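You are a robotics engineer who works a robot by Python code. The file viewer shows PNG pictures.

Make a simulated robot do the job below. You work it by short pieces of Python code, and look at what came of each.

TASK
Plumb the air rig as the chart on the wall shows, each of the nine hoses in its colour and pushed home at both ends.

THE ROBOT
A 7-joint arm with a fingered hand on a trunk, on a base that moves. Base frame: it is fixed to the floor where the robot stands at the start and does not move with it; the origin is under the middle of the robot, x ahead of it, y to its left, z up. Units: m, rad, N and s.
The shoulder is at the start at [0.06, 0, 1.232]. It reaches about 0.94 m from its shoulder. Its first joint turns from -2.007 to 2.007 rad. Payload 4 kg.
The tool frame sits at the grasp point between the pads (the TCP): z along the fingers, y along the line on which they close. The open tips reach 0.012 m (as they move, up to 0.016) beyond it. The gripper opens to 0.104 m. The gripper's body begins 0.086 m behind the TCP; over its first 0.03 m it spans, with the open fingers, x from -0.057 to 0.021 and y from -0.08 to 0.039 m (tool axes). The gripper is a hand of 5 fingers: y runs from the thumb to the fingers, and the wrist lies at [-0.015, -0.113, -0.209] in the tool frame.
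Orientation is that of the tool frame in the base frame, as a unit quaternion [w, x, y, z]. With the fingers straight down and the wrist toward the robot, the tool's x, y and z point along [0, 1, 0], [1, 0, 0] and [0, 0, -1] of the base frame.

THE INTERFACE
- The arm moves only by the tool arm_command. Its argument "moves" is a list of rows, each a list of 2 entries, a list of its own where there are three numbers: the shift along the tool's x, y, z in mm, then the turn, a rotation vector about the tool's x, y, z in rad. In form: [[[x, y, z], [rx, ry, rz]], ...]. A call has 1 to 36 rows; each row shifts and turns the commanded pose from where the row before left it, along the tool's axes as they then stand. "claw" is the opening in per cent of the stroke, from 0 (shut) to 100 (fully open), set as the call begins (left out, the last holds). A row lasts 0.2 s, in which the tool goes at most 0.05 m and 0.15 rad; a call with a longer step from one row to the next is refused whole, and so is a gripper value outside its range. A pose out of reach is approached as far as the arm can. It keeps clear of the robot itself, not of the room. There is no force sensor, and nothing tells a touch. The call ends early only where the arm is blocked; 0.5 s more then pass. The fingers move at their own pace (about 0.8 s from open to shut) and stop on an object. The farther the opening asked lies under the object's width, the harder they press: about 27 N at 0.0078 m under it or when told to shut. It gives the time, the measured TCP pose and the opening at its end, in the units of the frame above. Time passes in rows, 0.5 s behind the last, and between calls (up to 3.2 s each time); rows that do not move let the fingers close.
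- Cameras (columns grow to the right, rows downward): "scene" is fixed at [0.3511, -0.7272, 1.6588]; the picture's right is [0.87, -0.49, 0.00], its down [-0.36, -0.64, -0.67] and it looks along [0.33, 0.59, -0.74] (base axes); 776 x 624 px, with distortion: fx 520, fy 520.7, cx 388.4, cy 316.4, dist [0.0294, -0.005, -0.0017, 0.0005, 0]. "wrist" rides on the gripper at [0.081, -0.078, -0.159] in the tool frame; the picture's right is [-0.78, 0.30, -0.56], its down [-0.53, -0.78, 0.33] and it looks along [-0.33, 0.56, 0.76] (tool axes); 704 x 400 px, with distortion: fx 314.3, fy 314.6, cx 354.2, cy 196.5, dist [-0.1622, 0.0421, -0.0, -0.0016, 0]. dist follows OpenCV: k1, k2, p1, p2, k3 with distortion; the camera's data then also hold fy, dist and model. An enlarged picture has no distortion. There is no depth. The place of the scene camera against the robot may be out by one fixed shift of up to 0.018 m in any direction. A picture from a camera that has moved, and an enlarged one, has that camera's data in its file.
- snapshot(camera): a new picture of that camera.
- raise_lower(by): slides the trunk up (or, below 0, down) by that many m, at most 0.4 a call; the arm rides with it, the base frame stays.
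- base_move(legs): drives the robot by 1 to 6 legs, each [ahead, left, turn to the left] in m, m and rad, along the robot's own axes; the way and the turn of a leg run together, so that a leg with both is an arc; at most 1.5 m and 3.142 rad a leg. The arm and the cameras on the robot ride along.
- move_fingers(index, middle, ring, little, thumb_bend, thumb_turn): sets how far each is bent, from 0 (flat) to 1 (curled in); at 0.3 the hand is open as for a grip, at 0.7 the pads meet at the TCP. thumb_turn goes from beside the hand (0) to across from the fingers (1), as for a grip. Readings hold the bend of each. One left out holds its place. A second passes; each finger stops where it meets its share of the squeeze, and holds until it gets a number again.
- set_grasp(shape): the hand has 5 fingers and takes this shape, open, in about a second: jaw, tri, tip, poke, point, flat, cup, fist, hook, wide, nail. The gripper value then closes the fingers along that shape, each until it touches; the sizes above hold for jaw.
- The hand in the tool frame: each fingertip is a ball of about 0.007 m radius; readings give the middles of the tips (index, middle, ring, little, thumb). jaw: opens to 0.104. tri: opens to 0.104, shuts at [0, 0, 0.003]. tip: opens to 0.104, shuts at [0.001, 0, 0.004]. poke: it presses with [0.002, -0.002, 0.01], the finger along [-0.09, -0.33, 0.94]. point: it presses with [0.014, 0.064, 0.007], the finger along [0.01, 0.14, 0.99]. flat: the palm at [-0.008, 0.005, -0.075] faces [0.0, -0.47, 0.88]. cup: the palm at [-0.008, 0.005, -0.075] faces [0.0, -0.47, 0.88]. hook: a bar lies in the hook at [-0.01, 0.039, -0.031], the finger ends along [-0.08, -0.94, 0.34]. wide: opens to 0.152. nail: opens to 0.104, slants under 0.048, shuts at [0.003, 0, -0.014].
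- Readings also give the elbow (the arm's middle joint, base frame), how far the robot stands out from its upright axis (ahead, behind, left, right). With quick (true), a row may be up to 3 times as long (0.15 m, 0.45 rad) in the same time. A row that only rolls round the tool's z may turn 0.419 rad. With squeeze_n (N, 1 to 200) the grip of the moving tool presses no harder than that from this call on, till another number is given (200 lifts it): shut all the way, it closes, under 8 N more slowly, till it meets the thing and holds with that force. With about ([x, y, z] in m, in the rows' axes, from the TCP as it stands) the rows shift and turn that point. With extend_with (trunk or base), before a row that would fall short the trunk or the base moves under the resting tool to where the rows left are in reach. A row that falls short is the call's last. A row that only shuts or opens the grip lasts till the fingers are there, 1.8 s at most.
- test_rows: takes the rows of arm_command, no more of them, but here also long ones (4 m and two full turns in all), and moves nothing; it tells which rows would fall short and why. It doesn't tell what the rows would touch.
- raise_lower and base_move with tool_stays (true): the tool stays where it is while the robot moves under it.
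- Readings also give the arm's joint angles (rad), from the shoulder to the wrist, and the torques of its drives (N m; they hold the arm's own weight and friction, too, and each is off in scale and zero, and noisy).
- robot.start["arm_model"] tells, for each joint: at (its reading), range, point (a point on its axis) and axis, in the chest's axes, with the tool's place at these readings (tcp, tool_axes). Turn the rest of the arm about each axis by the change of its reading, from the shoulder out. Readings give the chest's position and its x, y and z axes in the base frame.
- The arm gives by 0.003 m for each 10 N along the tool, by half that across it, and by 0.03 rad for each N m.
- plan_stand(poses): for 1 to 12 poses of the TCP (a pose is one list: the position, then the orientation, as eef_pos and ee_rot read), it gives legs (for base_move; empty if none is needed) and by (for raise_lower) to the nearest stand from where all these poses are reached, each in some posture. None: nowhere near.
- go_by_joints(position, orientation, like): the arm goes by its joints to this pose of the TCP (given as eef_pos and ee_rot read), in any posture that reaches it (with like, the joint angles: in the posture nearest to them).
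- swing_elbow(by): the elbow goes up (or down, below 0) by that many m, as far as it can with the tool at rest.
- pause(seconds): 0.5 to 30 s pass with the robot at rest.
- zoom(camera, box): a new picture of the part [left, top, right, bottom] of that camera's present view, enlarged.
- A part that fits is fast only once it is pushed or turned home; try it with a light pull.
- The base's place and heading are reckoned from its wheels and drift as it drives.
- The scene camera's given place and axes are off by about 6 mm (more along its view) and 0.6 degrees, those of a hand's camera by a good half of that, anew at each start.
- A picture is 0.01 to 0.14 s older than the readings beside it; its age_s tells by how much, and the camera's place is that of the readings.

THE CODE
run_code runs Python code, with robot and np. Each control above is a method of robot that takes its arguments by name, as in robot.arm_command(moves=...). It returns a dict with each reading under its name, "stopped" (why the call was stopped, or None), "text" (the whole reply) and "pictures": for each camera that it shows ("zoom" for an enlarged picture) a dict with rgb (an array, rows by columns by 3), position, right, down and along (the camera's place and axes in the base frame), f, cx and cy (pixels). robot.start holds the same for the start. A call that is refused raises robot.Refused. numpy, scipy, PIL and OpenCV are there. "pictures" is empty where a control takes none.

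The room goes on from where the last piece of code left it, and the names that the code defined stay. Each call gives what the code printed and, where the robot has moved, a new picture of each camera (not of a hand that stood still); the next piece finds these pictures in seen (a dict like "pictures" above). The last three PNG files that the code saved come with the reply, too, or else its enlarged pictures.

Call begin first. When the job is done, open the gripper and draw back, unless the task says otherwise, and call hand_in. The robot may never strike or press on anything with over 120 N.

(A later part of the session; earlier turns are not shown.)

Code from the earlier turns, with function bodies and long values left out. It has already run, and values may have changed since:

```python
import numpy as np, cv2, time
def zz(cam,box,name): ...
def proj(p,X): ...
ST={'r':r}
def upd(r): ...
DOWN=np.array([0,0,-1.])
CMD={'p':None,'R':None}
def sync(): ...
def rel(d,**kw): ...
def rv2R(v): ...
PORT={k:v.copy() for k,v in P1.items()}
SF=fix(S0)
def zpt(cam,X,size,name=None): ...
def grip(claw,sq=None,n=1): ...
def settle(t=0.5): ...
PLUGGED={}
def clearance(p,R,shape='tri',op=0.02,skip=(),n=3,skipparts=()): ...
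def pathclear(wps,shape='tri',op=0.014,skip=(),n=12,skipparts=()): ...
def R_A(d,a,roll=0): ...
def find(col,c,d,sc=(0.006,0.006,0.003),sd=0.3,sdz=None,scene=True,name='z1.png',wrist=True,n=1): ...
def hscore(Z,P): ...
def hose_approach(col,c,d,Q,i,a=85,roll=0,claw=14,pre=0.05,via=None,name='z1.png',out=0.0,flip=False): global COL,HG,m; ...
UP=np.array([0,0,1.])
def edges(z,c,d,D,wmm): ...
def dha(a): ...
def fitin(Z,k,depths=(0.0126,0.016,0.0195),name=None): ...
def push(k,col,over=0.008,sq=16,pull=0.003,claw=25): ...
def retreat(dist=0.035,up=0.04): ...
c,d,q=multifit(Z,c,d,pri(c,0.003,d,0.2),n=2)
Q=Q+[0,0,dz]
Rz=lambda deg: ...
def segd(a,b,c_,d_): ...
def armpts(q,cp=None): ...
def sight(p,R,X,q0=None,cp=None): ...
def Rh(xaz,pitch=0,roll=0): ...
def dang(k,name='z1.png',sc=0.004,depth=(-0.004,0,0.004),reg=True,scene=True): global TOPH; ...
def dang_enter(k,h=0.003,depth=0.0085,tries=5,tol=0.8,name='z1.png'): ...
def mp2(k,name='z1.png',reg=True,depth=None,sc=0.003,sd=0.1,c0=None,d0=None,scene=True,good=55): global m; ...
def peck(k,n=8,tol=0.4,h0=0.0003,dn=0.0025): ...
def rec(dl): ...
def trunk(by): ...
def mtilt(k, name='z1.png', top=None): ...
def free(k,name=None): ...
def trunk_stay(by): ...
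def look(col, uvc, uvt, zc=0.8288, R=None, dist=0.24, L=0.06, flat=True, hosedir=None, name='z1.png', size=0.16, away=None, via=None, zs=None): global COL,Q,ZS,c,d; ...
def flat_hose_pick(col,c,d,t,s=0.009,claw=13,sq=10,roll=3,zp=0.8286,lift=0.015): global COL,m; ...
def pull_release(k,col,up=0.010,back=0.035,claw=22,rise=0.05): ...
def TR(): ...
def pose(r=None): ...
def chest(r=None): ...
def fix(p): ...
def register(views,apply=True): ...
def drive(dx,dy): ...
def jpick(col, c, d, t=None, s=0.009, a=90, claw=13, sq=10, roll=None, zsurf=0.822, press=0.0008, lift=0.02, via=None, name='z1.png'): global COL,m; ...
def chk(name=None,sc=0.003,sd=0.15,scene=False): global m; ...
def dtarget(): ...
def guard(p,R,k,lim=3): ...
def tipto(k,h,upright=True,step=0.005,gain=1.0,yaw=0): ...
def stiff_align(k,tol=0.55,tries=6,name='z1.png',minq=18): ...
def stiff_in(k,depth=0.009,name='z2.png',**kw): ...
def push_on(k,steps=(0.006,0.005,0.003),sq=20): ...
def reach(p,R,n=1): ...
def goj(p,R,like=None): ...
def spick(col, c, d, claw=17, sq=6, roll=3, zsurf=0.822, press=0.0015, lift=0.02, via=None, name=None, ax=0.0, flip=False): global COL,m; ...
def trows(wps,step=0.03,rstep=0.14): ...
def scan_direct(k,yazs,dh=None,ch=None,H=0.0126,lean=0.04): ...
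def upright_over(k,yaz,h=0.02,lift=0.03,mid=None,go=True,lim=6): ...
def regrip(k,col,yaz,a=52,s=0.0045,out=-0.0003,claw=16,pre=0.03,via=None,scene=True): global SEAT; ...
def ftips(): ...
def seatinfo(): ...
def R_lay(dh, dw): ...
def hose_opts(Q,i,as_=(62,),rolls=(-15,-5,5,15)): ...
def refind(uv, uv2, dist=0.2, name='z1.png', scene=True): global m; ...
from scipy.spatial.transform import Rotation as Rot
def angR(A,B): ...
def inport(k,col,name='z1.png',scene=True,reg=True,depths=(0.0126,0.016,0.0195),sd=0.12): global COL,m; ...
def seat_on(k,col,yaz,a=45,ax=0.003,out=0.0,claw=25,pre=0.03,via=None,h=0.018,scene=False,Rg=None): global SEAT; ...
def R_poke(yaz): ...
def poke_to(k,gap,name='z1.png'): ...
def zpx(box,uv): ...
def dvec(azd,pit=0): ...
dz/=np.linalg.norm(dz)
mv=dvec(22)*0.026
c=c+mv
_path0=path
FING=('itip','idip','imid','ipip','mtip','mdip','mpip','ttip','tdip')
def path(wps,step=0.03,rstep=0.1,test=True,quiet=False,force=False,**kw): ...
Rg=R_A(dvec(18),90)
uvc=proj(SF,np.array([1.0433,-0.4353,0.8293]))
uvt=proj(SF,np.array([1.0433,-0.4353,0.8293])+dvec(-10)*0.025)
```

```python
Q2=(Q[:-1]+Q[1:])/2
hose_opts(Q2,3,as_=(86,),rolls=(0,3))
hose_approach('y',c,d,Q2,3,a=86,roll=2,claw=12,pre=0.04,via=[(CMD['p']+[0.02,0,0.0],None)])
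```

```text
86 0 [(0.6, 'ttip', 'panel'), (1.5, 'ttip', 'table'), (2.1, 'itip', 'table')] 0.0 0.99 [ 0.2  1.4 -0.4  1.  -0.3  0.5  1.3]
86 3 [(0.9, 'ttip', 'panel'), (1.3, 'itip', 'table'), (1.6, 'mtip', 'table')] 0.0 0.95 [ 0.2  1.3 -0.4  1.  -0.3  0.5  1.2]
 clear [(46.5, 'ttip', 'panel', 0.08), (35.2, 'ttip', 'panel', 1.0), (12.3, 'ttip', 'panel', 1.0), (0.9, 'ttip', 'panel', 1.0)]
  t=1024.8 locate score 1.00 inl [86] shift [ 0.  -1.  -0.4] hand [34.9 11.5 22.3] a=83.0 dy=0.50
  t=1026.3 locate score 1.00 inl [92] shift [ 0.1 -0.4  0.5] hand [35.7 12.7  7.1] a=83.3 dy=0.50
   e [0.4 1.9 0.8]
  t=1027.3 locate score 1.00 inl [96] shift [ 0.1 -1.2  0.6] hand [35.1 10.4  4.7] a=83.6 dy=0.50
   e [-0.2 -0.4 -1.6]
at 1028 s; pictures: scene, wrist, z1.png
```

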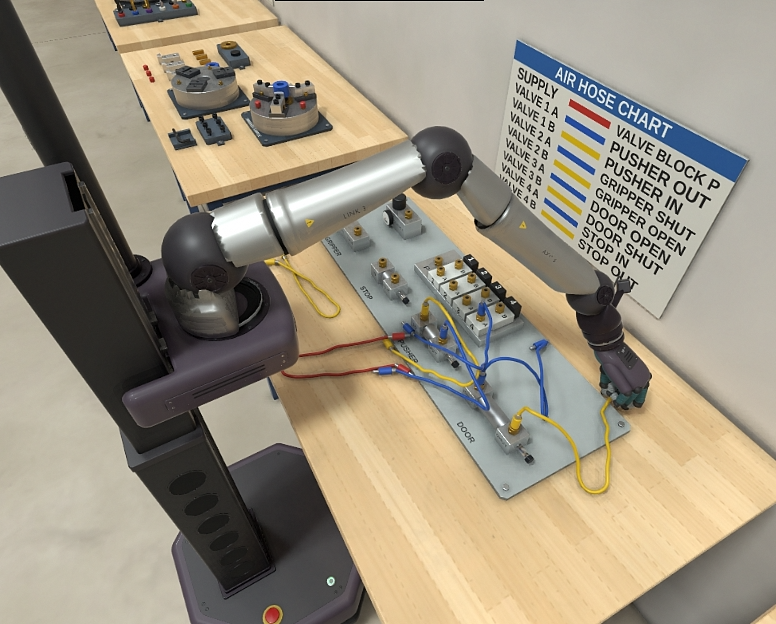

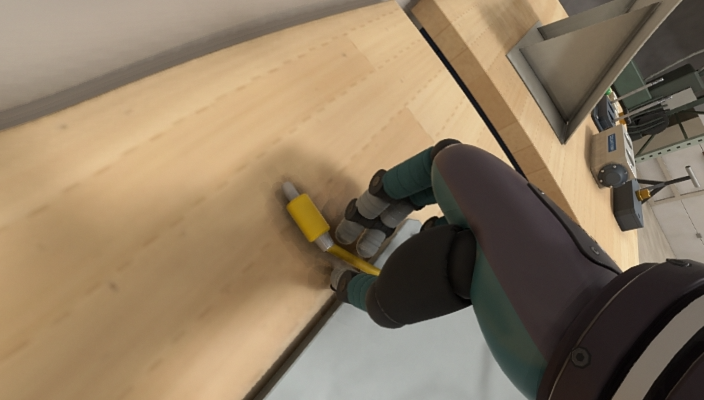

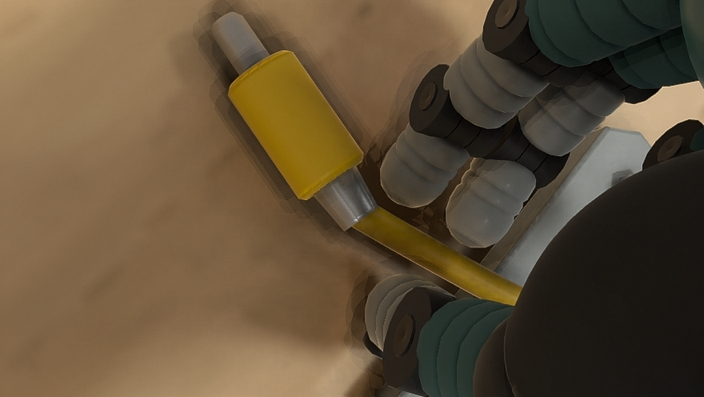

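```python
grip(0,sq=10);print(ftips());zpt('wrist',pose()[0]+pose()[1]@np.array([0.015,0,0.01]),0.13,'z1.png')
path([(CMD['p']+[-0.008,0,0.02],None,0.005),(CMD['p']+[-0.02,0.0,0.06],None,0.01)],test=False);settle();print(ftips())
zpt('wrist',pose()[0]+pose()[1]@np.array([0.015,0,0.02]),0.13,'z2.png');zpt('scene',pose()[0],0.16,'z3.png');
```

```text
[[9.1, 3.7, 3.5], [-8.4, 6.0, 5.1], [0.3, -14.1, 3.8]]
at [ 0.9823 -0.4368  0.8954] err mm [-0.9  1.5 -0.6] rad [ 0.006 -0.     0.004] open 0.0
[[9.8, 4.5, 4.7], [-7.9, 6.4, 6.9], [1.6, -11.2, 3.5]]
at 1034 s; pictures: scene, wrist, z1.png, z2.png, z3.png
```

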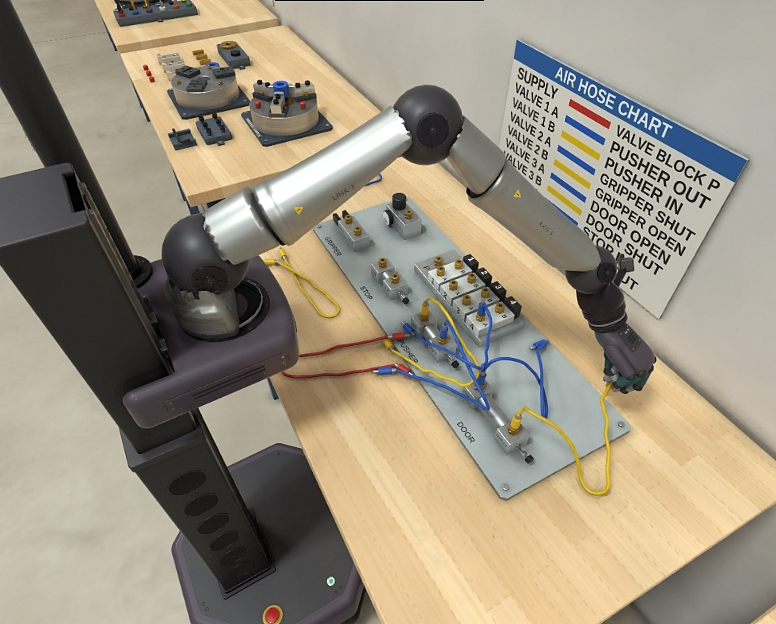

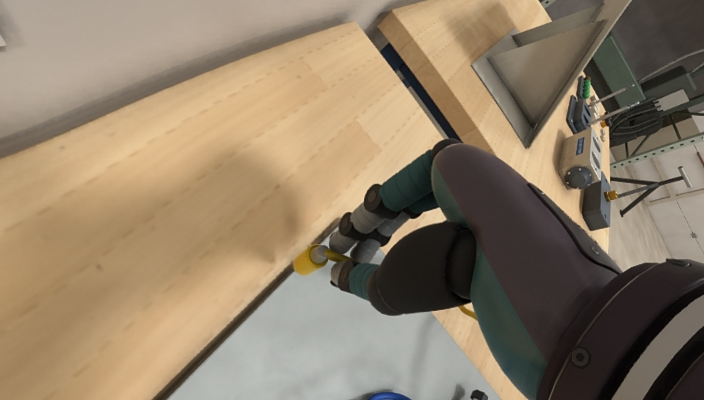

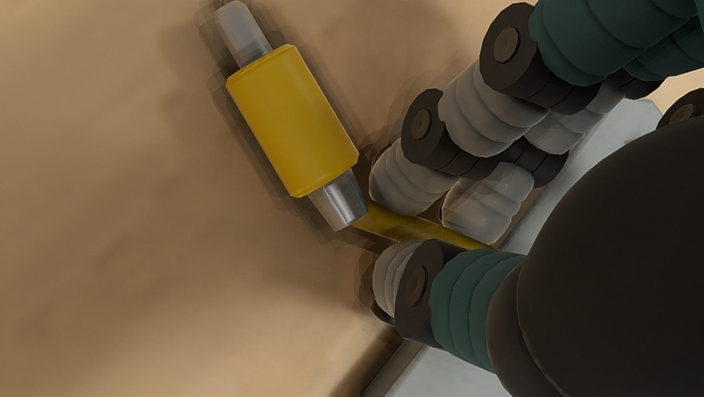

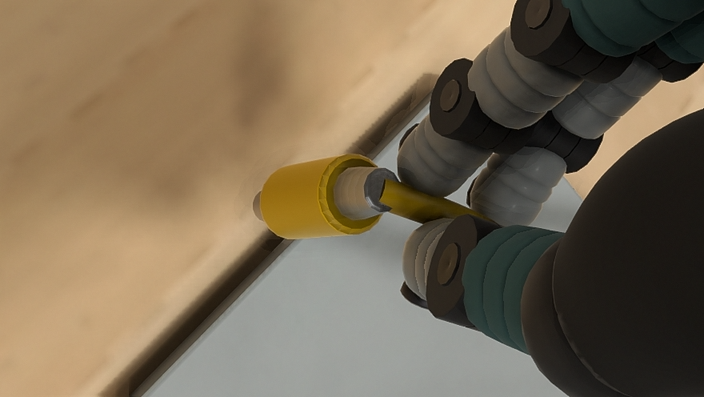

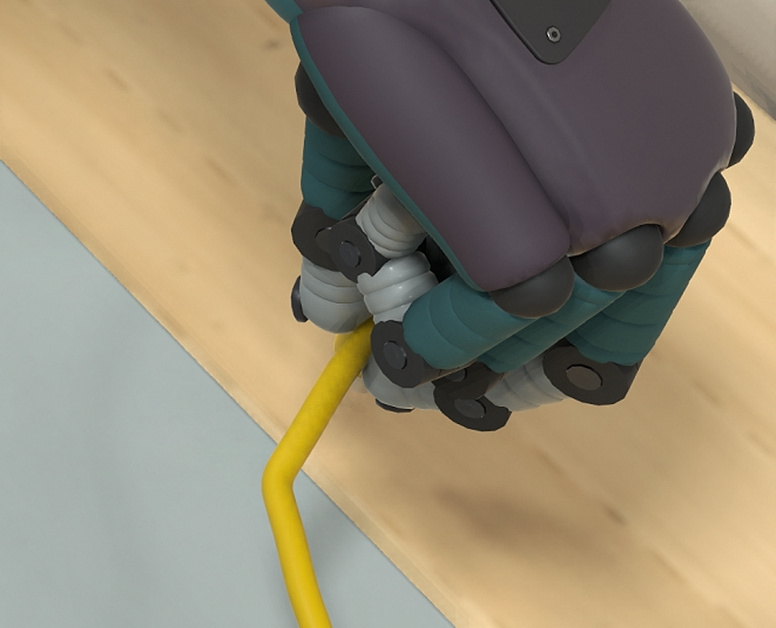

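```python
pm,Rm=pose();m=find('y',pm+Rm@np.array([0.018,-0.004,0.004])+DOWN*0.021,DOWN,sc=0.003,sd=0.08,scene=False,name='z1.png')
ch=m['ch'].copy()
for xaz in (0,30,60,75,90,105,120,135,150,180):
    R=R_A(dvec(xaz),90);p=PORT['3B']+UP*0.027-R@ch
    print(xaz,clearance(p-UP*0.012,R,op=0.003,n=2),sight(p,R,PORT['3B']+UP*0.005),sight(p,R,PORT['3B']+UP*0.035))
```

```text
t=1032.9 score 0.78 inl [55] c [ 0.9971 -0.426   0.8709] az -134 pitch -83 | hand [17.7 -5.4 25.7] a=-5.7 dy=0.10
0 [(17.2, 'mdip', '4Ahose'), (19.3, 'mpip', '4Ahose')] (3, 'mdip', 1.08) (-4, 'itip', 1.08)
30 [(22.3, 'rpip', '4Ahose'), (23.9, 'lpip', '4Ahose')] (6, 'mtip', 0.88) (-7, 'lpip', 0.88)
60 [(29.9, 'ttip', '3B'), (30.4, 'itip', '3B')] (12, 'ttip', 0.77) (-7, 'ttip', 0.77)
75 [(29.9, 'ttip', '3B'), (30.4, 'itip', '3B')] (13, 'ttip', 0.76) (-3, 'ttip', 0.76)
90 [(29.9, 'ttip', '3B'), (30.4, 'itip', '3B')] (16, 'ttip', 0.79) (1, 'ttip', 0.79)
105 [(29.9, 'ttip', '3B'), (30.4, 'itip', '3B')] (19, 'ttip', 0.85) (5, 'ttip', 0.85)
120 [(29.9, 'ttip', '3B'), (30.4, 'itip', '3B')] (23, 'ttip', 0.93) (8, 'ttip', 0.93)
135 [(29.9, 'ttip', '3B'), (30.4, 'itip', '3B')] (-6, 'fore', 0.95) (-14, 'fore', 0.95)
150 [(29.9, 'ttip', '3B'), (30.4, 'itip', '3B')] (-25, 'fore', 0.97) (-33, 'fore', 0.97)
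180 [(29.9, 'ttip', '3B'), (30.4, 'itip', '3B')] (-25, 'fore', 0.82) (-34, 'fore', 0.82)
at 1036 s; pictures: z1.png
```

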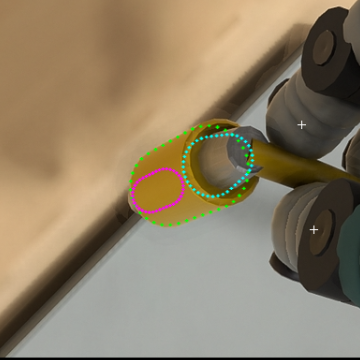

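```python
JH=m['ch']-m['dh']*0.0212;print(JH)
def R_d(xaz,roll,pit=0):
    # hand with tool x toward xaz (pitched down by pit), rolled so that the thumb side is lower
    return R_A(dvec(xaz,-pit),90,-roll)
print(np.round(R_d(90,35),2))
for roll,pit in ((25,0),(35,0),(45,0),(35,15)):
  for xaz in (30,60,75,90,105,120):
    R=R_d(xaz,roll,pit);p=PORT['3B']+UP*(0.002+0.0465)-R@JH
    print(roll,pit,xaz,clearance(p-UP*0.010,R,op=0.003,n=1,skip=('3B',)),sight(p,R,PORT['3B']+UP*0.005),sight(p,R,PORT['3B']+UP*0.035))
```

```text
[ 0.0198 -0.0075  0.0047]
[[ 0.    0.82  0.57]
 [ 1.   -0.   -0.  ]
 [-0.    0.57 -0.82]]
25 0 30 [(28.4, 'mdip', '4Ahose')] (10, 'mtip', 0.82) (-1, 'ttip', 0.82)
25 0 60 [(26.7, 'rdip', '4Ahose')] (10, 'ttip', 0.58) (-5, 'ttip', 0.58)
25 0 75 [(29.3, 'ldip', '4Ahose')] (13, 'ttip', 0.54) (-3, 'tdip', 0.54)
25 0 90 [(26.0, 'tpip', '4Ahose')] (14, 'tdip', 0.57) (-7, 'tdip', 0.57)
25 0 105 [(21.1, 'tpip', '4Ahose')] (-1, 'ring', 0.65) (-15, 'ring', 0.65)
25 0 120 [(21.6, 'tpip', '4Ahose')] (-33, 'wrist', 0.78) (-36, 'w1', 0.78)
35 0 30 [(28.9, 'mtip', '4Ahose')] (11, 'mtip', 0.74) (-2, 'mtip', 0.74)
35 0 60 [(24.0, 'rdip', '4Ahose')] (10, 'ttip', 0.57) (-5, 'ttip', 0.57)
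35 0 75 [(23.6, 'ldip', '4Ahose')] (12, 'ldip', 0.52) (-5, 'ldip', 0.52)
35 0 90 [(20.0, 'tpip', '4Ahose')] (10, 'palm2', 0.54) (-9, 'tdip', 0.54)
35 0 105 [(11.9, 'tpip', '4Ahose')] (-10, 'ring', 0.63) (-23, 'palm2', 0.63)
35 0 120 [(11.1, 'tpip', '4Ahose')] (-34, 'ring', 0.7) (-37, 'ring', 0.7)
45 0 30 [(29.2, 'mtip', '4Ahose')] (12, 'ttip', 0.65) (-4, 'mtip', 0.65)
45 0 60 [(20.2, 'ring', 'PIhose')] (10, 'ttip', 0.58) (-6, 'lpip', 0.58)
45 0 75 [(17.8, 'ldip', '4Ahose')] (5, 'ldip', 0.53) (-8, 'rdip', 0.53)
45 0 90 [(15.6, 'tpip', '4Ahose')] (7, 'tdip', 0.54) (-9, 'palm', 0.54)
45 0 105 [(3.5, 'tpip', '4Ahose')] (-17, 'palm2', 0.36) (-19, 'palm', 0.36)
45 0 120 [(0.7, 'tpip', '4Ahose')] (-31, 'ring', 0.51) (-28, 'palm2', 0.51)
35 15 30 [(32.7, 'mtip', '4Ahose')] (16, 'ttip', 0.83) (-1, 'ttip', 0.83)
35 15 60 [(38.2, 'tdip', '4Ahose')] (14, 'ttip', 0.62) (-6, 'ttip', 0.62)
35 15 75 [(33.1, 'tdip', '4Ahose')] (16, 'ttip', 0.54) (-1, 'ttip', 0.54)
35 15 90 [(29.7, 'tpip', '4Ahose')] (16, 'tdip', 0.52) (-4, 'tdip', 0.52)
35 15 105 [(20.2, 'tpip', '4Ahose')] (13, 'palm2', 0.57) (-5, 'tdip', 0.57)
35 15 120 [(15.4, 'tpip', '4Ahose')] (-15, 'ring', 0.56) (-23, 'ring', 0.56)
at 1036 s; pictures: none, as the robot has not moved
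```

```python
R=R_d(75,30,15);p=PORT['3B']+UP*(0.022+0.0465)-R@JH
Rmid=R_d(50,15,8)
wps=[(np.array([0.95,-0.36,0.97]),Rmid),(p+[0.0,-0.03,0.02],R),(p,R,0.01)]
print(pathclear(wps,op=0.003))
path(wps,step=0.02,rstep=0.08);settle();robot.pause(seconds=1)
COL='y';pm,Rm=pose();mp2('3B',c0=pm+Rm@JH+DOWN*0.0212,d0=DOWN,sc=0.003,sd=0.08);print(ftips())
```

```text
[(60.5, 'ttip', 'panel', 0.08), (50.2, 'ttip', '4Ahose', 1.0), (45.4, 'ttip', '4Ahose', 0.58)]
at [ 0.9277 -0.1439  0.9701] err mm [-0.1  1.8 -1.5] rad [-0.    -0.002  0.   ] open 0.0
  t=1042.5 inl [51, 106] reg 5.0 [ 0.5  0.9 -0.8] hand [ 22.9 -13.7  23.2] TIP [ 3.1 -3.6 22.1] tilt [ 0.5 -0.7] open 0.0
[[9.8, 4.5, 4.7], [-7.9, 6.4, 6.9], [1.6, -11.2, 3.5]]
at 1044 s; pictures: scene, wrist, z1.png
```

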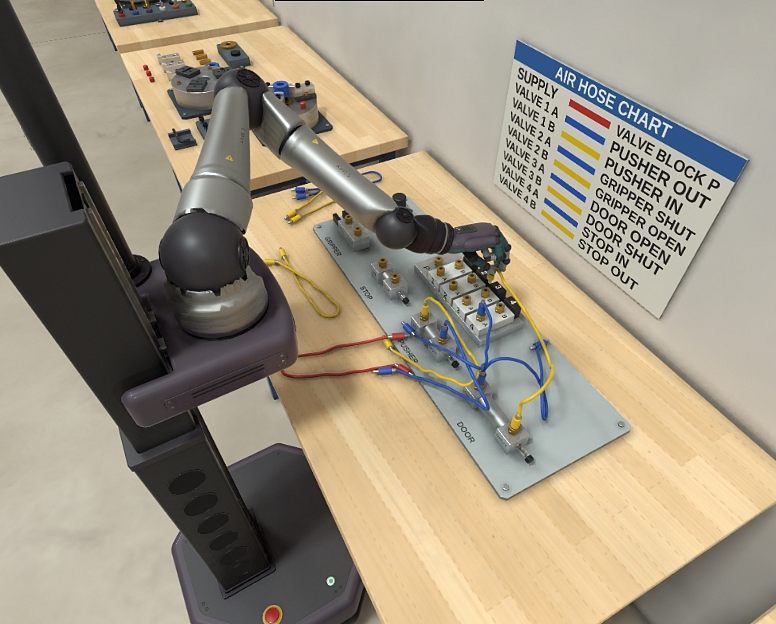

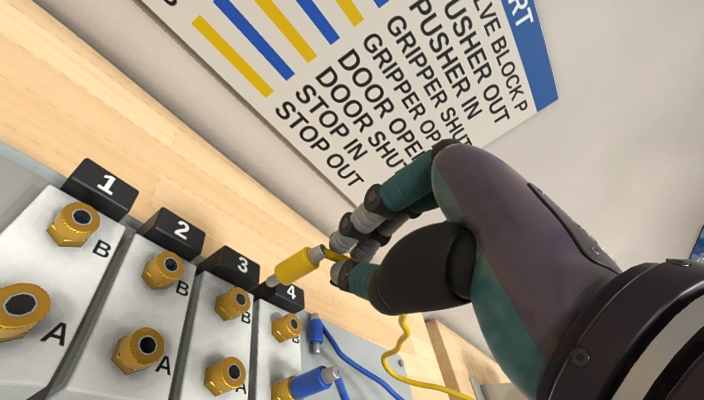

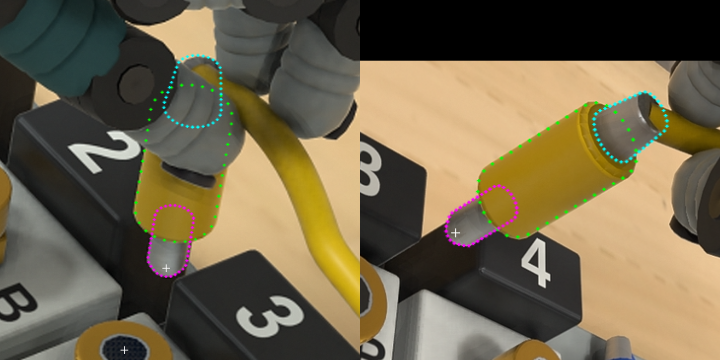

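```python
def dang_align(k,tol=0.5,tries=7,name='z1.png',minq=18):
    for i in range(tries):
        if min(m['q'])<minq: raise RuntimeError('poor fit')
        if np.linalg.norm(m['err'][:2])<tol and m['err'][2]<3.5: return True
        far=m['err'][2]>8 or np.linalg.norm(m['err'][:2])>3
        tipto(k,0.004 if far else 0.002,upright=False,gain=1.0 if (far or np.linalg.norm(m['err'][:2])>1.2) else 0.7,step=0.004)
        mp2(k,name,sc=0.002,sd=0.05,good=45)
    return np.linalg.norm(m['err'][:2])<tol+0.3
ok=dang_align('3B');print(ok)
```

```text
t=1046.4 inl [30, 94] reg 4.4 [ 0.1  0.2 -0. ] hand [ 23.6 -13.2  23.9] TIP [1.2 1.9 3.8] tilt [1.5 2. ] open 0.0
  t=1049.5 inl [53, 100] reg 4.3 [-0.   0.3 -0.6] hand [ 23.  -13.8  23.1] TIP [-1.3 -1.3  1.6] tilt [-0.  -0.3] open 0.0
  t=1050.8 inl [46, 71] reg 4.4 [-0.1  0.1 -0.3] hand [ 23.5 -14.   23.5] TIP [ 0.4 -0.   1.3] tilt [ 0.9 -0.1] open 0.0
True
at 1051 s; pictures: scene, wrist, z1.png
```

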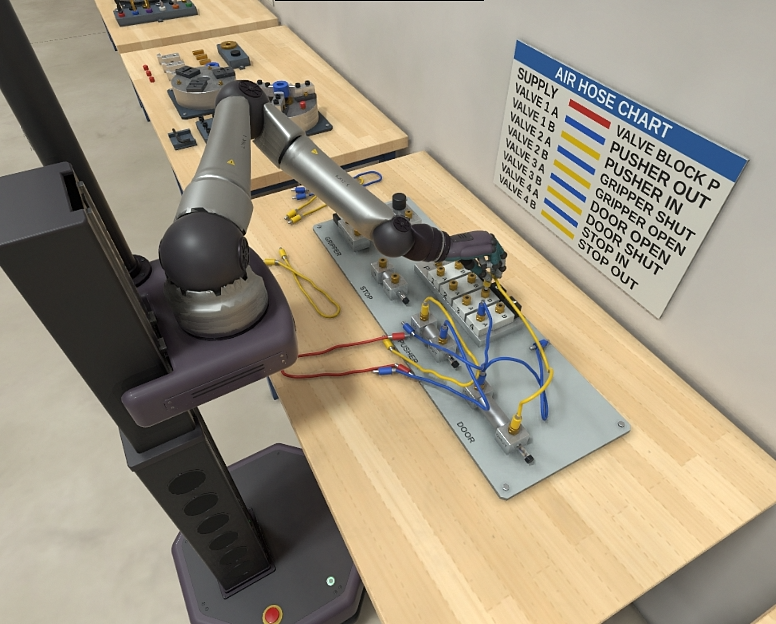

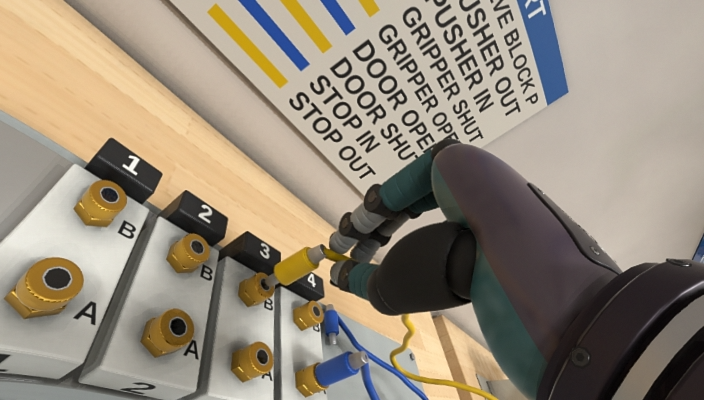

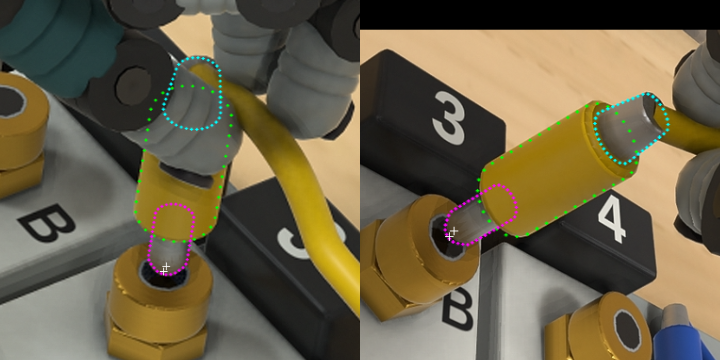

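```python
def jinfo():
    J=m['ch']-m['dh']*0.0212;print('   junction in hand',np.round(J*1000,1),ftips())
jinfo()
rel([0,0,-0.005],step=0.0025,test=False,quiet=True);settle();mp2('3B','z1.png',sc=0.002,sd=0.06,good=45);jinfo()
if m['err'][2]<-1 and np.linalg.norm(m['d'][:2])<0.08:
    rel([m['d'][0]*0.04,m['d'][1]*0.04,-0.004],step=0.002,test=False,quiet=True);settle();mp2('3B','z2.png',sc=0.002,sd=0.06,good=45);jinfo()
```

```text
junction in hand [17.9 -4.   5.6] [[9.8, 4.5, 4.7], [-7.9, 6.4, 6.9], [1.6, -11.2, 3.5]]
  t=1052.7 inl [42, 87] reg 4.7 [0.9 1.  0. ] hand [ 22.7 -13.2  23.7] TIP [ 0.2 -0.1 -2. ] tilt [ 0.9 -0.8] open 0.0
   junction in hand [17.4 -3.3  5.7] [[9.8, 4.5, 4.7], [-7.9, 6.4, 6.9], [1.6, -11.2, 3.5]]
  t=1054.1 inl [43, 81] reg 4.6 [ 0.1  0.3 -0.3] hand [ 22.7 -12.5  22.7] TIP [ 0.7 -0.5 -3.3] tilt [0.6 0.1] open 0.0
   junction in hand [17.1 -2.3  4.9] [[9.8, 4.5, 4.7], [-7.9, 6.4, 6.9], [1.6, -11.2, 3.5]]
at 1054 s; pictures: scene, wrist, z1.png, z2.png
```

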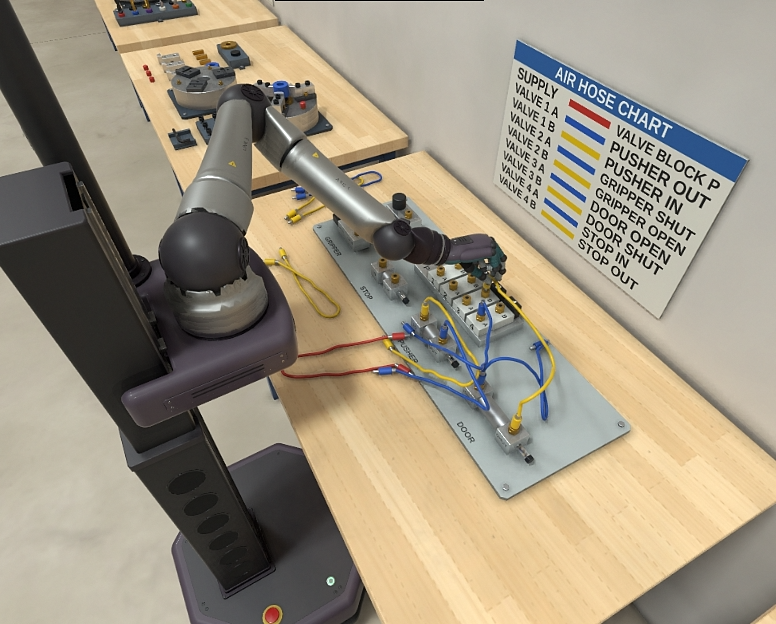

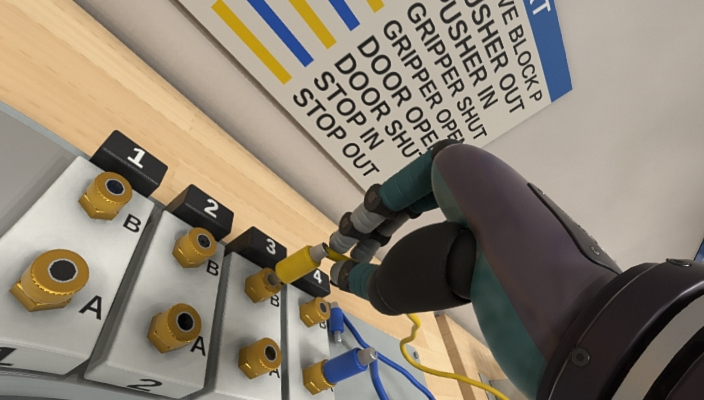

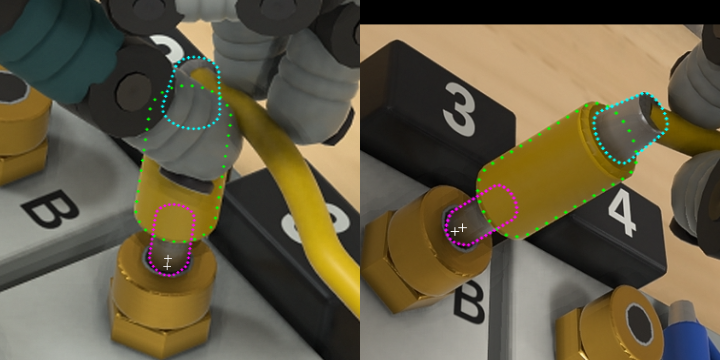

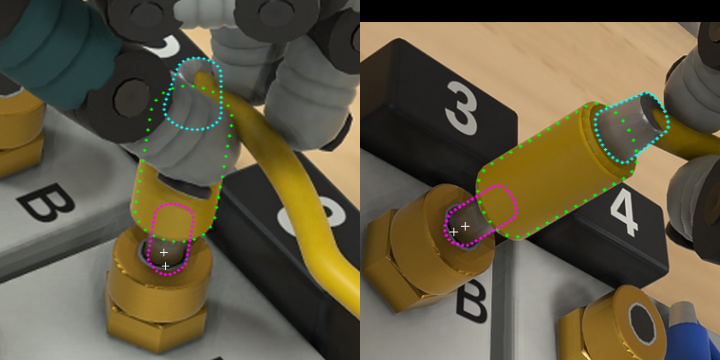

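```python
def dang_in(k,depth=6.8,n=4,step=0.003,maxj=0.007,sq=None):
    J0=m['ch']-m['dh']*0.0212;kw={} if sq is None else dict(squeeze_n=sq)
    for i in range(n):
        if m['err'][2]<-depth: return True
        guard(CMD['p']+DOWN*step,CMD['R'],k,lim=2)
        rel([m['d'][0]*0.04,m['d'][1]*0.04,-step],step=0.002,test=False,quiet=True,**kw);settle()
        mp2(k,'z%d.png'%(1+i%3),sc=0.002,sd=0.06,good=40,c0=m['c']+DOWN*0.0015,d0=m['d']);jinfo()
        if np.linalg.norm(m['d'][:2])>0.12 or np.linalg.norm(m['ch']-m['dh']*0.0212-J0)>maxj or np.linalg.norm(m['err'][:2])>1.6: return False
    return m['err'][2]<-depth
print(dang_in('3B',n=3))
```

```text
t=1055.5 inl [42, 75] reg 3.7 [0.4 0.3 0.2] hand [ 22.  -11.2  22. ] TIP [ 0.3 -0.1 -4.9] tilt [ 1.6 -0.9] open 0.0
   junction in hand [16.7 -1.5  3.9] [[9.9, 5.5, 4.0], [-7.9, 6.4, 6.9], [1.6, -11.2, 3.5]]
  t=1056.6 inl [35, 79] reg 3.5 [ 0.5 -0.   1.4] hand [ 22.4 -12.4  19.8] TIP [ 0.8 -0.6 -6.4] tilt [ 0.4 -2.1] open 0.0
   junction in hand [17.7 -2.3  1.8] [[10.3, 7.0, 5.4], [-7.9, 6.4, 6.9], [1.6, -11.2, 3.5]]
  t=1057.9 inl [32, 83] reg 3.5 [-0.2 -0.4  0.3] hand [ 22.5 -12.5  17.5] TIP [ 1.  -1.1 -7.1] tilt [-0.6 -2.6] open 0.0
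   junction in hand [18.  -2.  -0.4] [[10.5, 6.1, 5.5], [-7.9, 6.4, 6.9], [1.6, -11.2, 3.5]]
True
at 1058 s; pictures: scene, wrist, z1.png, z2.png, z3.png
```

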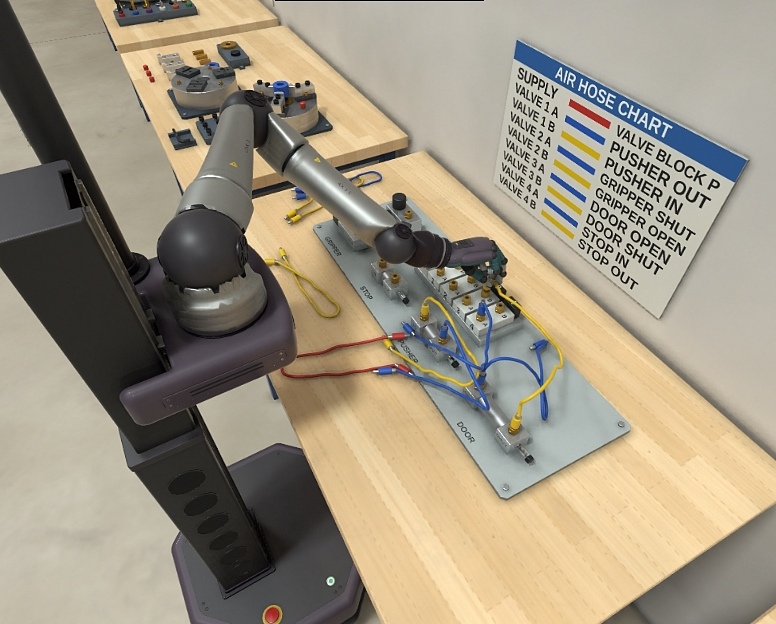

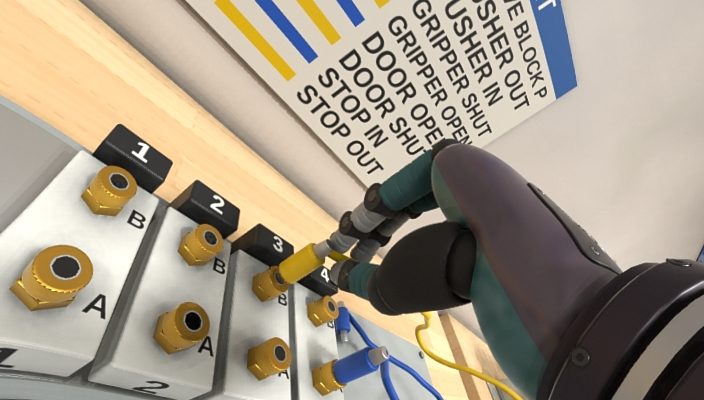

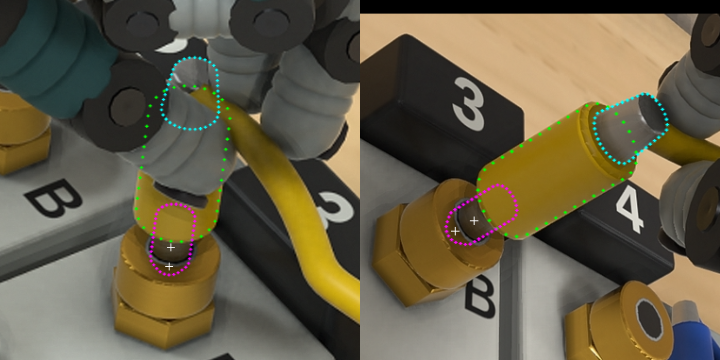

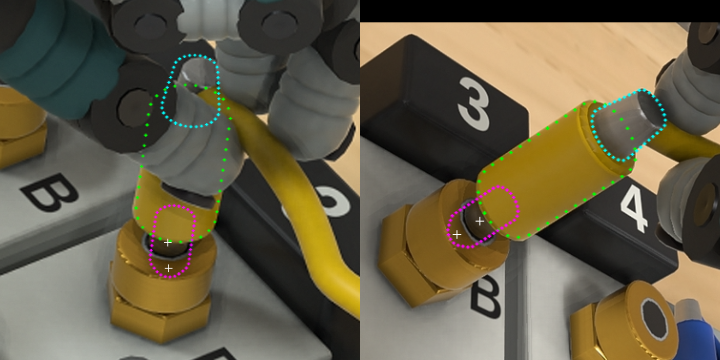

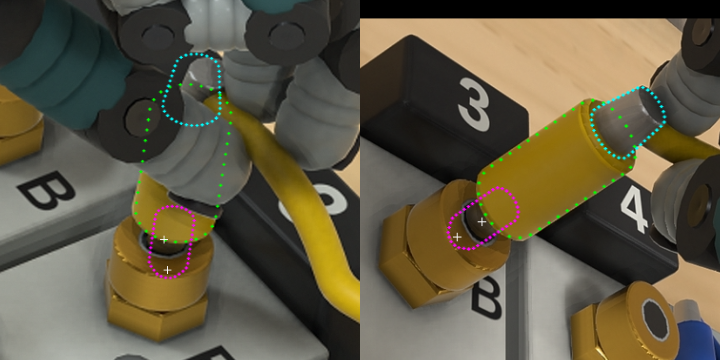

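```python
rel([0,0,0.003],step=0.003,test=False,quiet=True);grip(16)
bz=CMD['R'][:,2].copy()
path([(CMD['p']-bz*0.018,None,0.006),(CMD['p']-bz*0.018+UP*0.03,None,0.012)],test=False,quiet=True);settle()
inport('3B','y','z1.png',depths=(0.0185,),sd=0.2)
```

```text
t=1062.1 inl [72, 81] reg 3.4 [-0.4 -0.3 -0.3] hand [ 31.1 -27.2  61.3] H 18.0 tilt [-3.2  1.9] open 0.0181
at 1062 s; pictures: scene, wrist, z1.png
```

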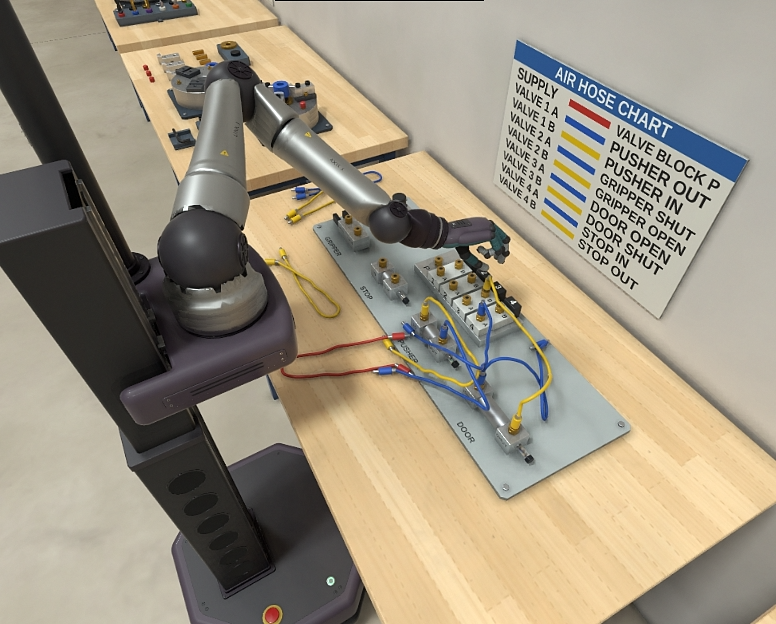

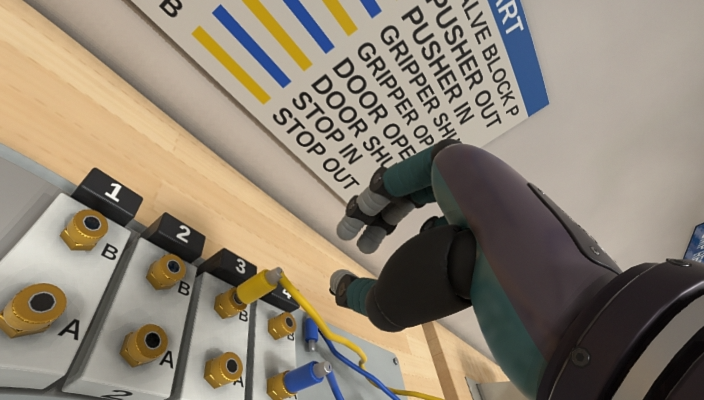

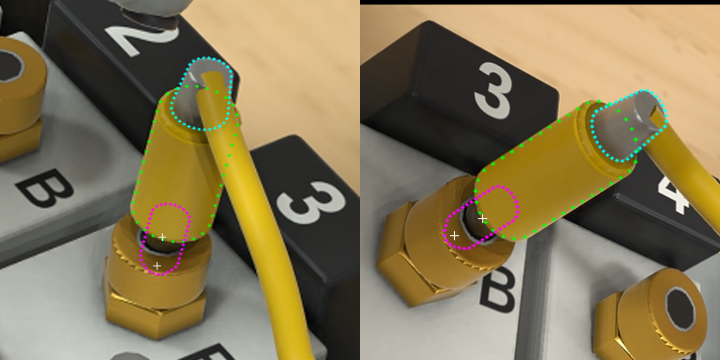

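```python
def poke_shape():
    upd(robot.set_grasp(shape='poke'));r=upd(robot.move_fingers(thumb_bend=0.45));r=upd(robot.pause(seconds=0.5));print('  tips',ftips())
def poke_set(k,col,R=None,gap=0.004):
    R=CMD['R'] if R is None else R
    FT=np.array(ST['r']['fingertips'][0]);top=m['c']-m['d']*0.0222;top[:2]=0.5*top[:2]+0.5*PORT[k][:2]
    b=np.clip(CMD['p']-m['pt'],-0.005,0.005)
    pp=top+UP*(0.007+gap+0.002)-R@FT+b
    print('  clear',clearance(pp-UP*0.014,R,shape='poke',op=0.03,skip=(k,),skipparts=('itip',)))
    path([(np.r_[pp[:2],max(CMD['p'][2],pp[2]+0.01)],R,0.012),(pp,R,0.006)],quiet=True);settle()
    for i in range(3):
        inport(k,col,'z1.png',sd=0.2,depths=(m['h']/1000,));e=poke_to(k,gap)
        if np.linalg.norm(e[:2])<0.0009 and abs(e[2])<0.003: break
        rel(e,test=False,quiet=True,step=0.004);settle()
    return e
def poke_press(k,col,first=0.007,n=4):
    e=poke_to(k,0);rel([e[0]*0.6,e[1]*0.6,e[2]-first],step=0.003,test=False,quiet=True);settle()
    for i in range(n):
        inport(k,col,'z2.png',sd=0.2,depths=(0.0126,0.016));e=poke_to(k,0);print('    give',np.round((pose()[0]-CMD['p'])*1000,1))
        if m['h']<13.3: break
        if np.linalg.norm(e[:2])>0.003 or (pose()[0]-CMD['p'])[2]>0.014: print('off');return False
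        rel([m['d'][0]*0.015+e[0]*0.3,m['d'][1]*0.015+e[1]*0.3,-0.003],step=0.003,test=False,quiet=True);settle()
    else: return False
    rel([0,0,-0.0025],step=0.003,test=False,quiet=True);settle()
    rel([0,0,0.03],step=0.008,test=False,quiet=True);settle()
    inport(k,col,'z3.png',sd=0.1,depths=(0.0126,0.015))
    if m['h']<13.1: PLUGGED[k]=col;print(PLUGGED);return True
    return False
poke_shape()
poke_set('3B','y',R=R_d(75,24,5))
```

```text
tips [[3.0, 0.5, 3.3], [-8.8, -3.0, -47.1], [9.1, -17.8, -10.3]]
  clear [(27.9, 'ttip', '3A'), (34.9, 'ldip', '4Ahose'), (37.7, 'tdip', '3A')]
  t=1068.6 inl [74, 82] reg 3.0 [1.2 1.4 0.2] hand [  4.4 -12.9  36.2] H 17.9 tilt [-3.5  2. ] open 0.0257
  e [ 0.5 -1.8 -2.3] FT [0.003  0.0005 0.0033]
  t=1069.7 inl [57, 97] reg 3.2 [-0. -0.  0.] hand [  5.7 -13.6  33. ] H 17.9 tilt [-2.6  1. ] open 0.0257
  e [-1.   0.2  0.2] FT [0.003  0.0005 0.0033]
  t=1070.8 inl [77, 93] reg 3.1 [ 0.3  0.7 -0.4] hand [  6.9 -12.   33.5] H 18.0 tilt [-3.3  2.1] open 0.0257
  e [0.9 0.8 0.3] FT [0.003  0.0005 0.0033]
at 1072 s; pictures: scene, wrist, z1.png
```

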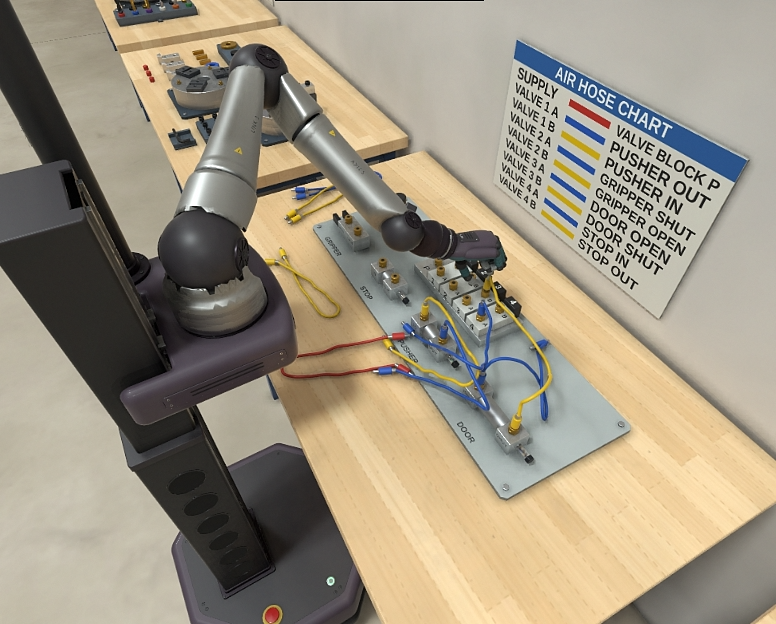

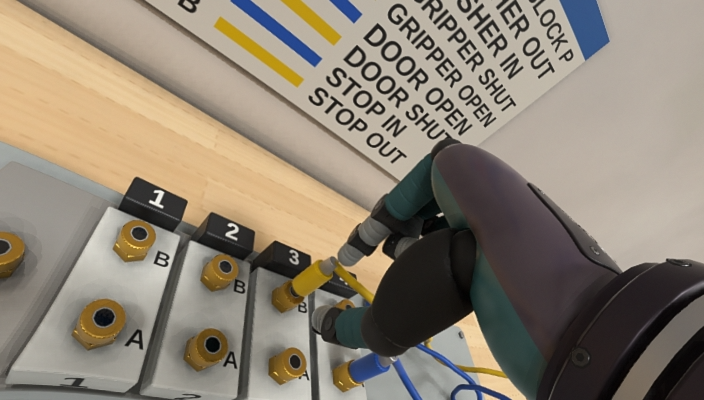

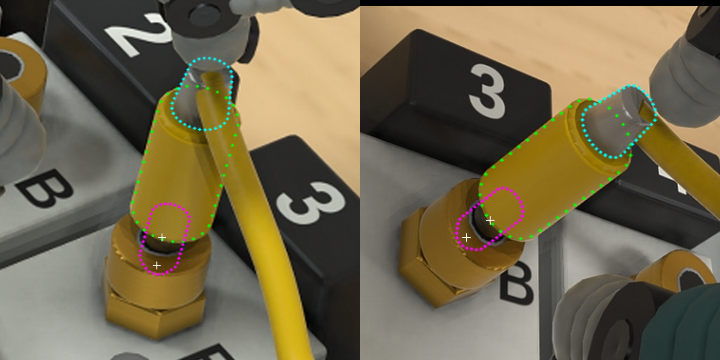

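```python
FTP=np.array([0.002,0.0025,0.004])
def poke_to(k,gap,name='z1.png'):
    top=m['c']-m['d']*0.0222
    tgt=top.copy();tgt[:2]=0.5*top[:2]+0.5*PORT[k][:2];tgt[2]+=0.007+gap
    e=tgt-(m['pt']+m['Rt']@FTP);print('  e',np.round(e*1000,1),'FT',ftips()[0])
    return e
inport('3B','y',None,sd=0.2,depths=(0.018,));e=poke_to('3B',0.004)
rel([e[0],e[1],0],test=False,quiet=True);settle();inport('3B','y','z1.png',sd=0.2,depths=(0.018,))
print(poke_press('3B','y'))
```

```text
t=1071.5 inl [76, 86] reg 3.1 [ 0.5  1.  -0.5] hand [  6.4 -12.1  33.7] H 18.0 tilt [-3.4  2. ] open 0.0257
  e [-1.   1.9 -0.2] FT [3.0, 0.5, 3.3]
  t=1072.6 inl [75, 81] reg 3.0 [-0.1  1.  -1.4] hand [  4.3 -10.5  34.8] H 18.0 tilt [-3.4  2.1] open 0.0257
  e [ 0.3 -0.7 -4.3] FT [3.0, 0.5, 3.3]
  t=1074.2 inl [69, 68] reg 3.2 [-0.5 -0.4 -0.3] hand [ 3.1 -8.  28.6] H 17.8 tilt [-4.8  1.8] open 0.027
  e [ 0.1 -1.1  2.4] FT [1.8, 2.1, 4.4]
    give [-0.6  1.   3.6]
at [ 0.9254 -0.1285  0.9382] err mm [-0.1  1.3  6.5] rad [ 0.005 -0.007  0.003] open 0.0269
  t=1075.4 inl [71, 57] reg 3.2 [-0.2  0.2 -0.6] hand [ 2.8 -7.5 28.4] H 17.7 tilt [-5.5  2. ] open 0.027
  e [ 0.6 -1.5  2.8] FT [1.8, 2.1, 4.4]
    give [-0.1  1.4  6.4]
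at [ 0.9231 -0.1273  0.937 ] err mm [-1.1  2.5  8.3] rad [-0.    -0.014  0.001] open 0.0305
  t=1076.8 inl [57, 53] reg 3.1 [0.8 0.9 0.2] hand [ 2.4 -4.7 28.5] H 17.2 tilt [-7.   2.6] open 0.0301
  e [ 3.2 -2.6  3.8] FT [1.6, 4.6, 3.7]
    give [-1.   2.4  8.3]
off
False
at 1077 s; pictures: scene, wrist, z1.png, z2.png
```

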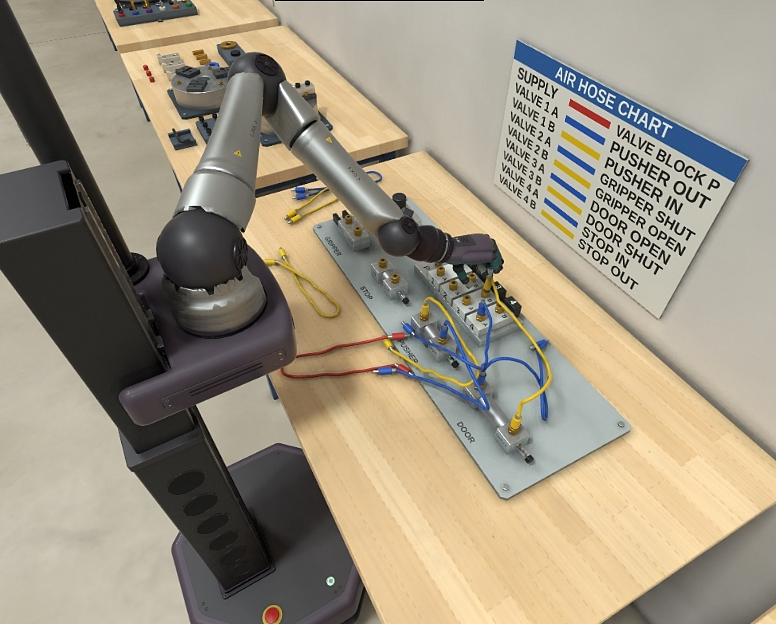

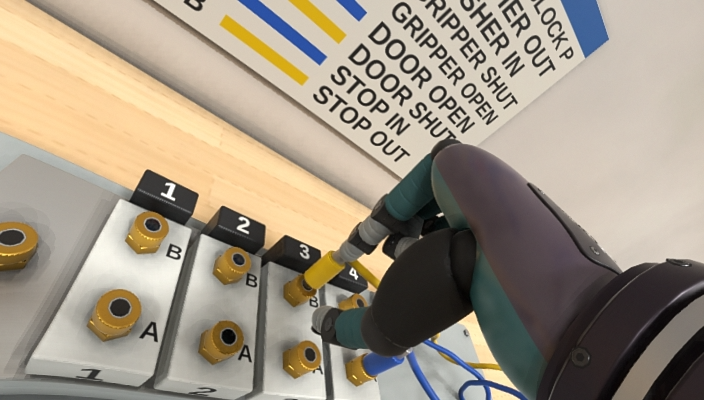

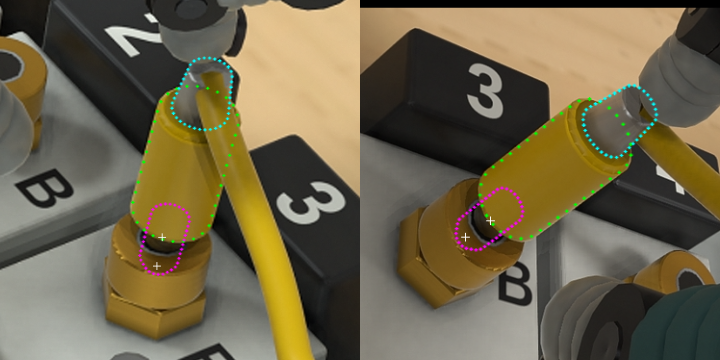

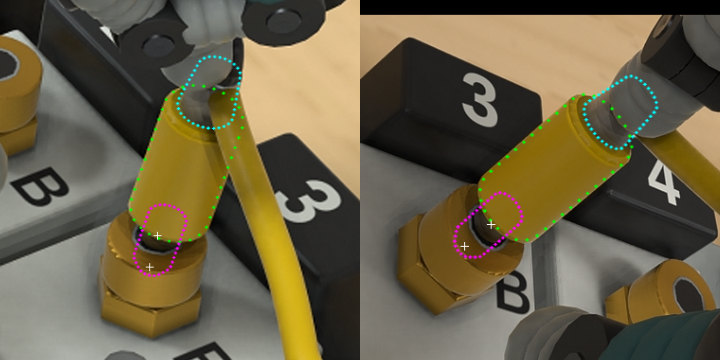

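```python
for i in range(2):
    rel([m['d'][0]*0.025,m['d'][1]*0.025,0.002 if i==0 else 0],step=0.002,test=False,quiet=True);settle()
    inport('3B','y','z%d.png'%(i+1),sd=0.2,depths=(0.0126,0.0165));poke_to('3B',0);print('    give',np.round((pose()[0]-CMD['p'])*1000,1))
    if np.linalg.norm(m['d'][:2])<0.03: break
```

```text
at [ 0.9202 -0.1273  0.937 ] err mm [-0.9  1.3  6.3] rad [-0.001 -0.012  0.001] open 0.0324
  t=1078.3 inl [74, 55] reg 3.2 [-0.   0.2 -0.3] hand [ 2.1 -1.7 29.7] H 17.2 tilt [-5.7  3.1] open 0.0329
  e [ 6.2 -3.7  4. ] FT [1.1, 8.0, 4.0]
    give [-1.4  1.5  6.1]
at [ 0.9201 -0.1256  0.9349] err mm [1.5 1.7 4.2] rad [-0.001 -0.01   0.001] open 0.0336
  t=1079.5 inl [70, 57] reg 3.2 [-0.1 -0.5  0.6] hand [ 1.7  0.1 30.7] H 17.1 tilt [-5.9  3.3] open 0.0345
  e [ 8.  -4.7  3.9] FT [1.3, 8.6, 5.8]
    give [-0.9  1.3  4.8]
at 1080 s; pictures: scene, wrist, z1.png, z2.png
```

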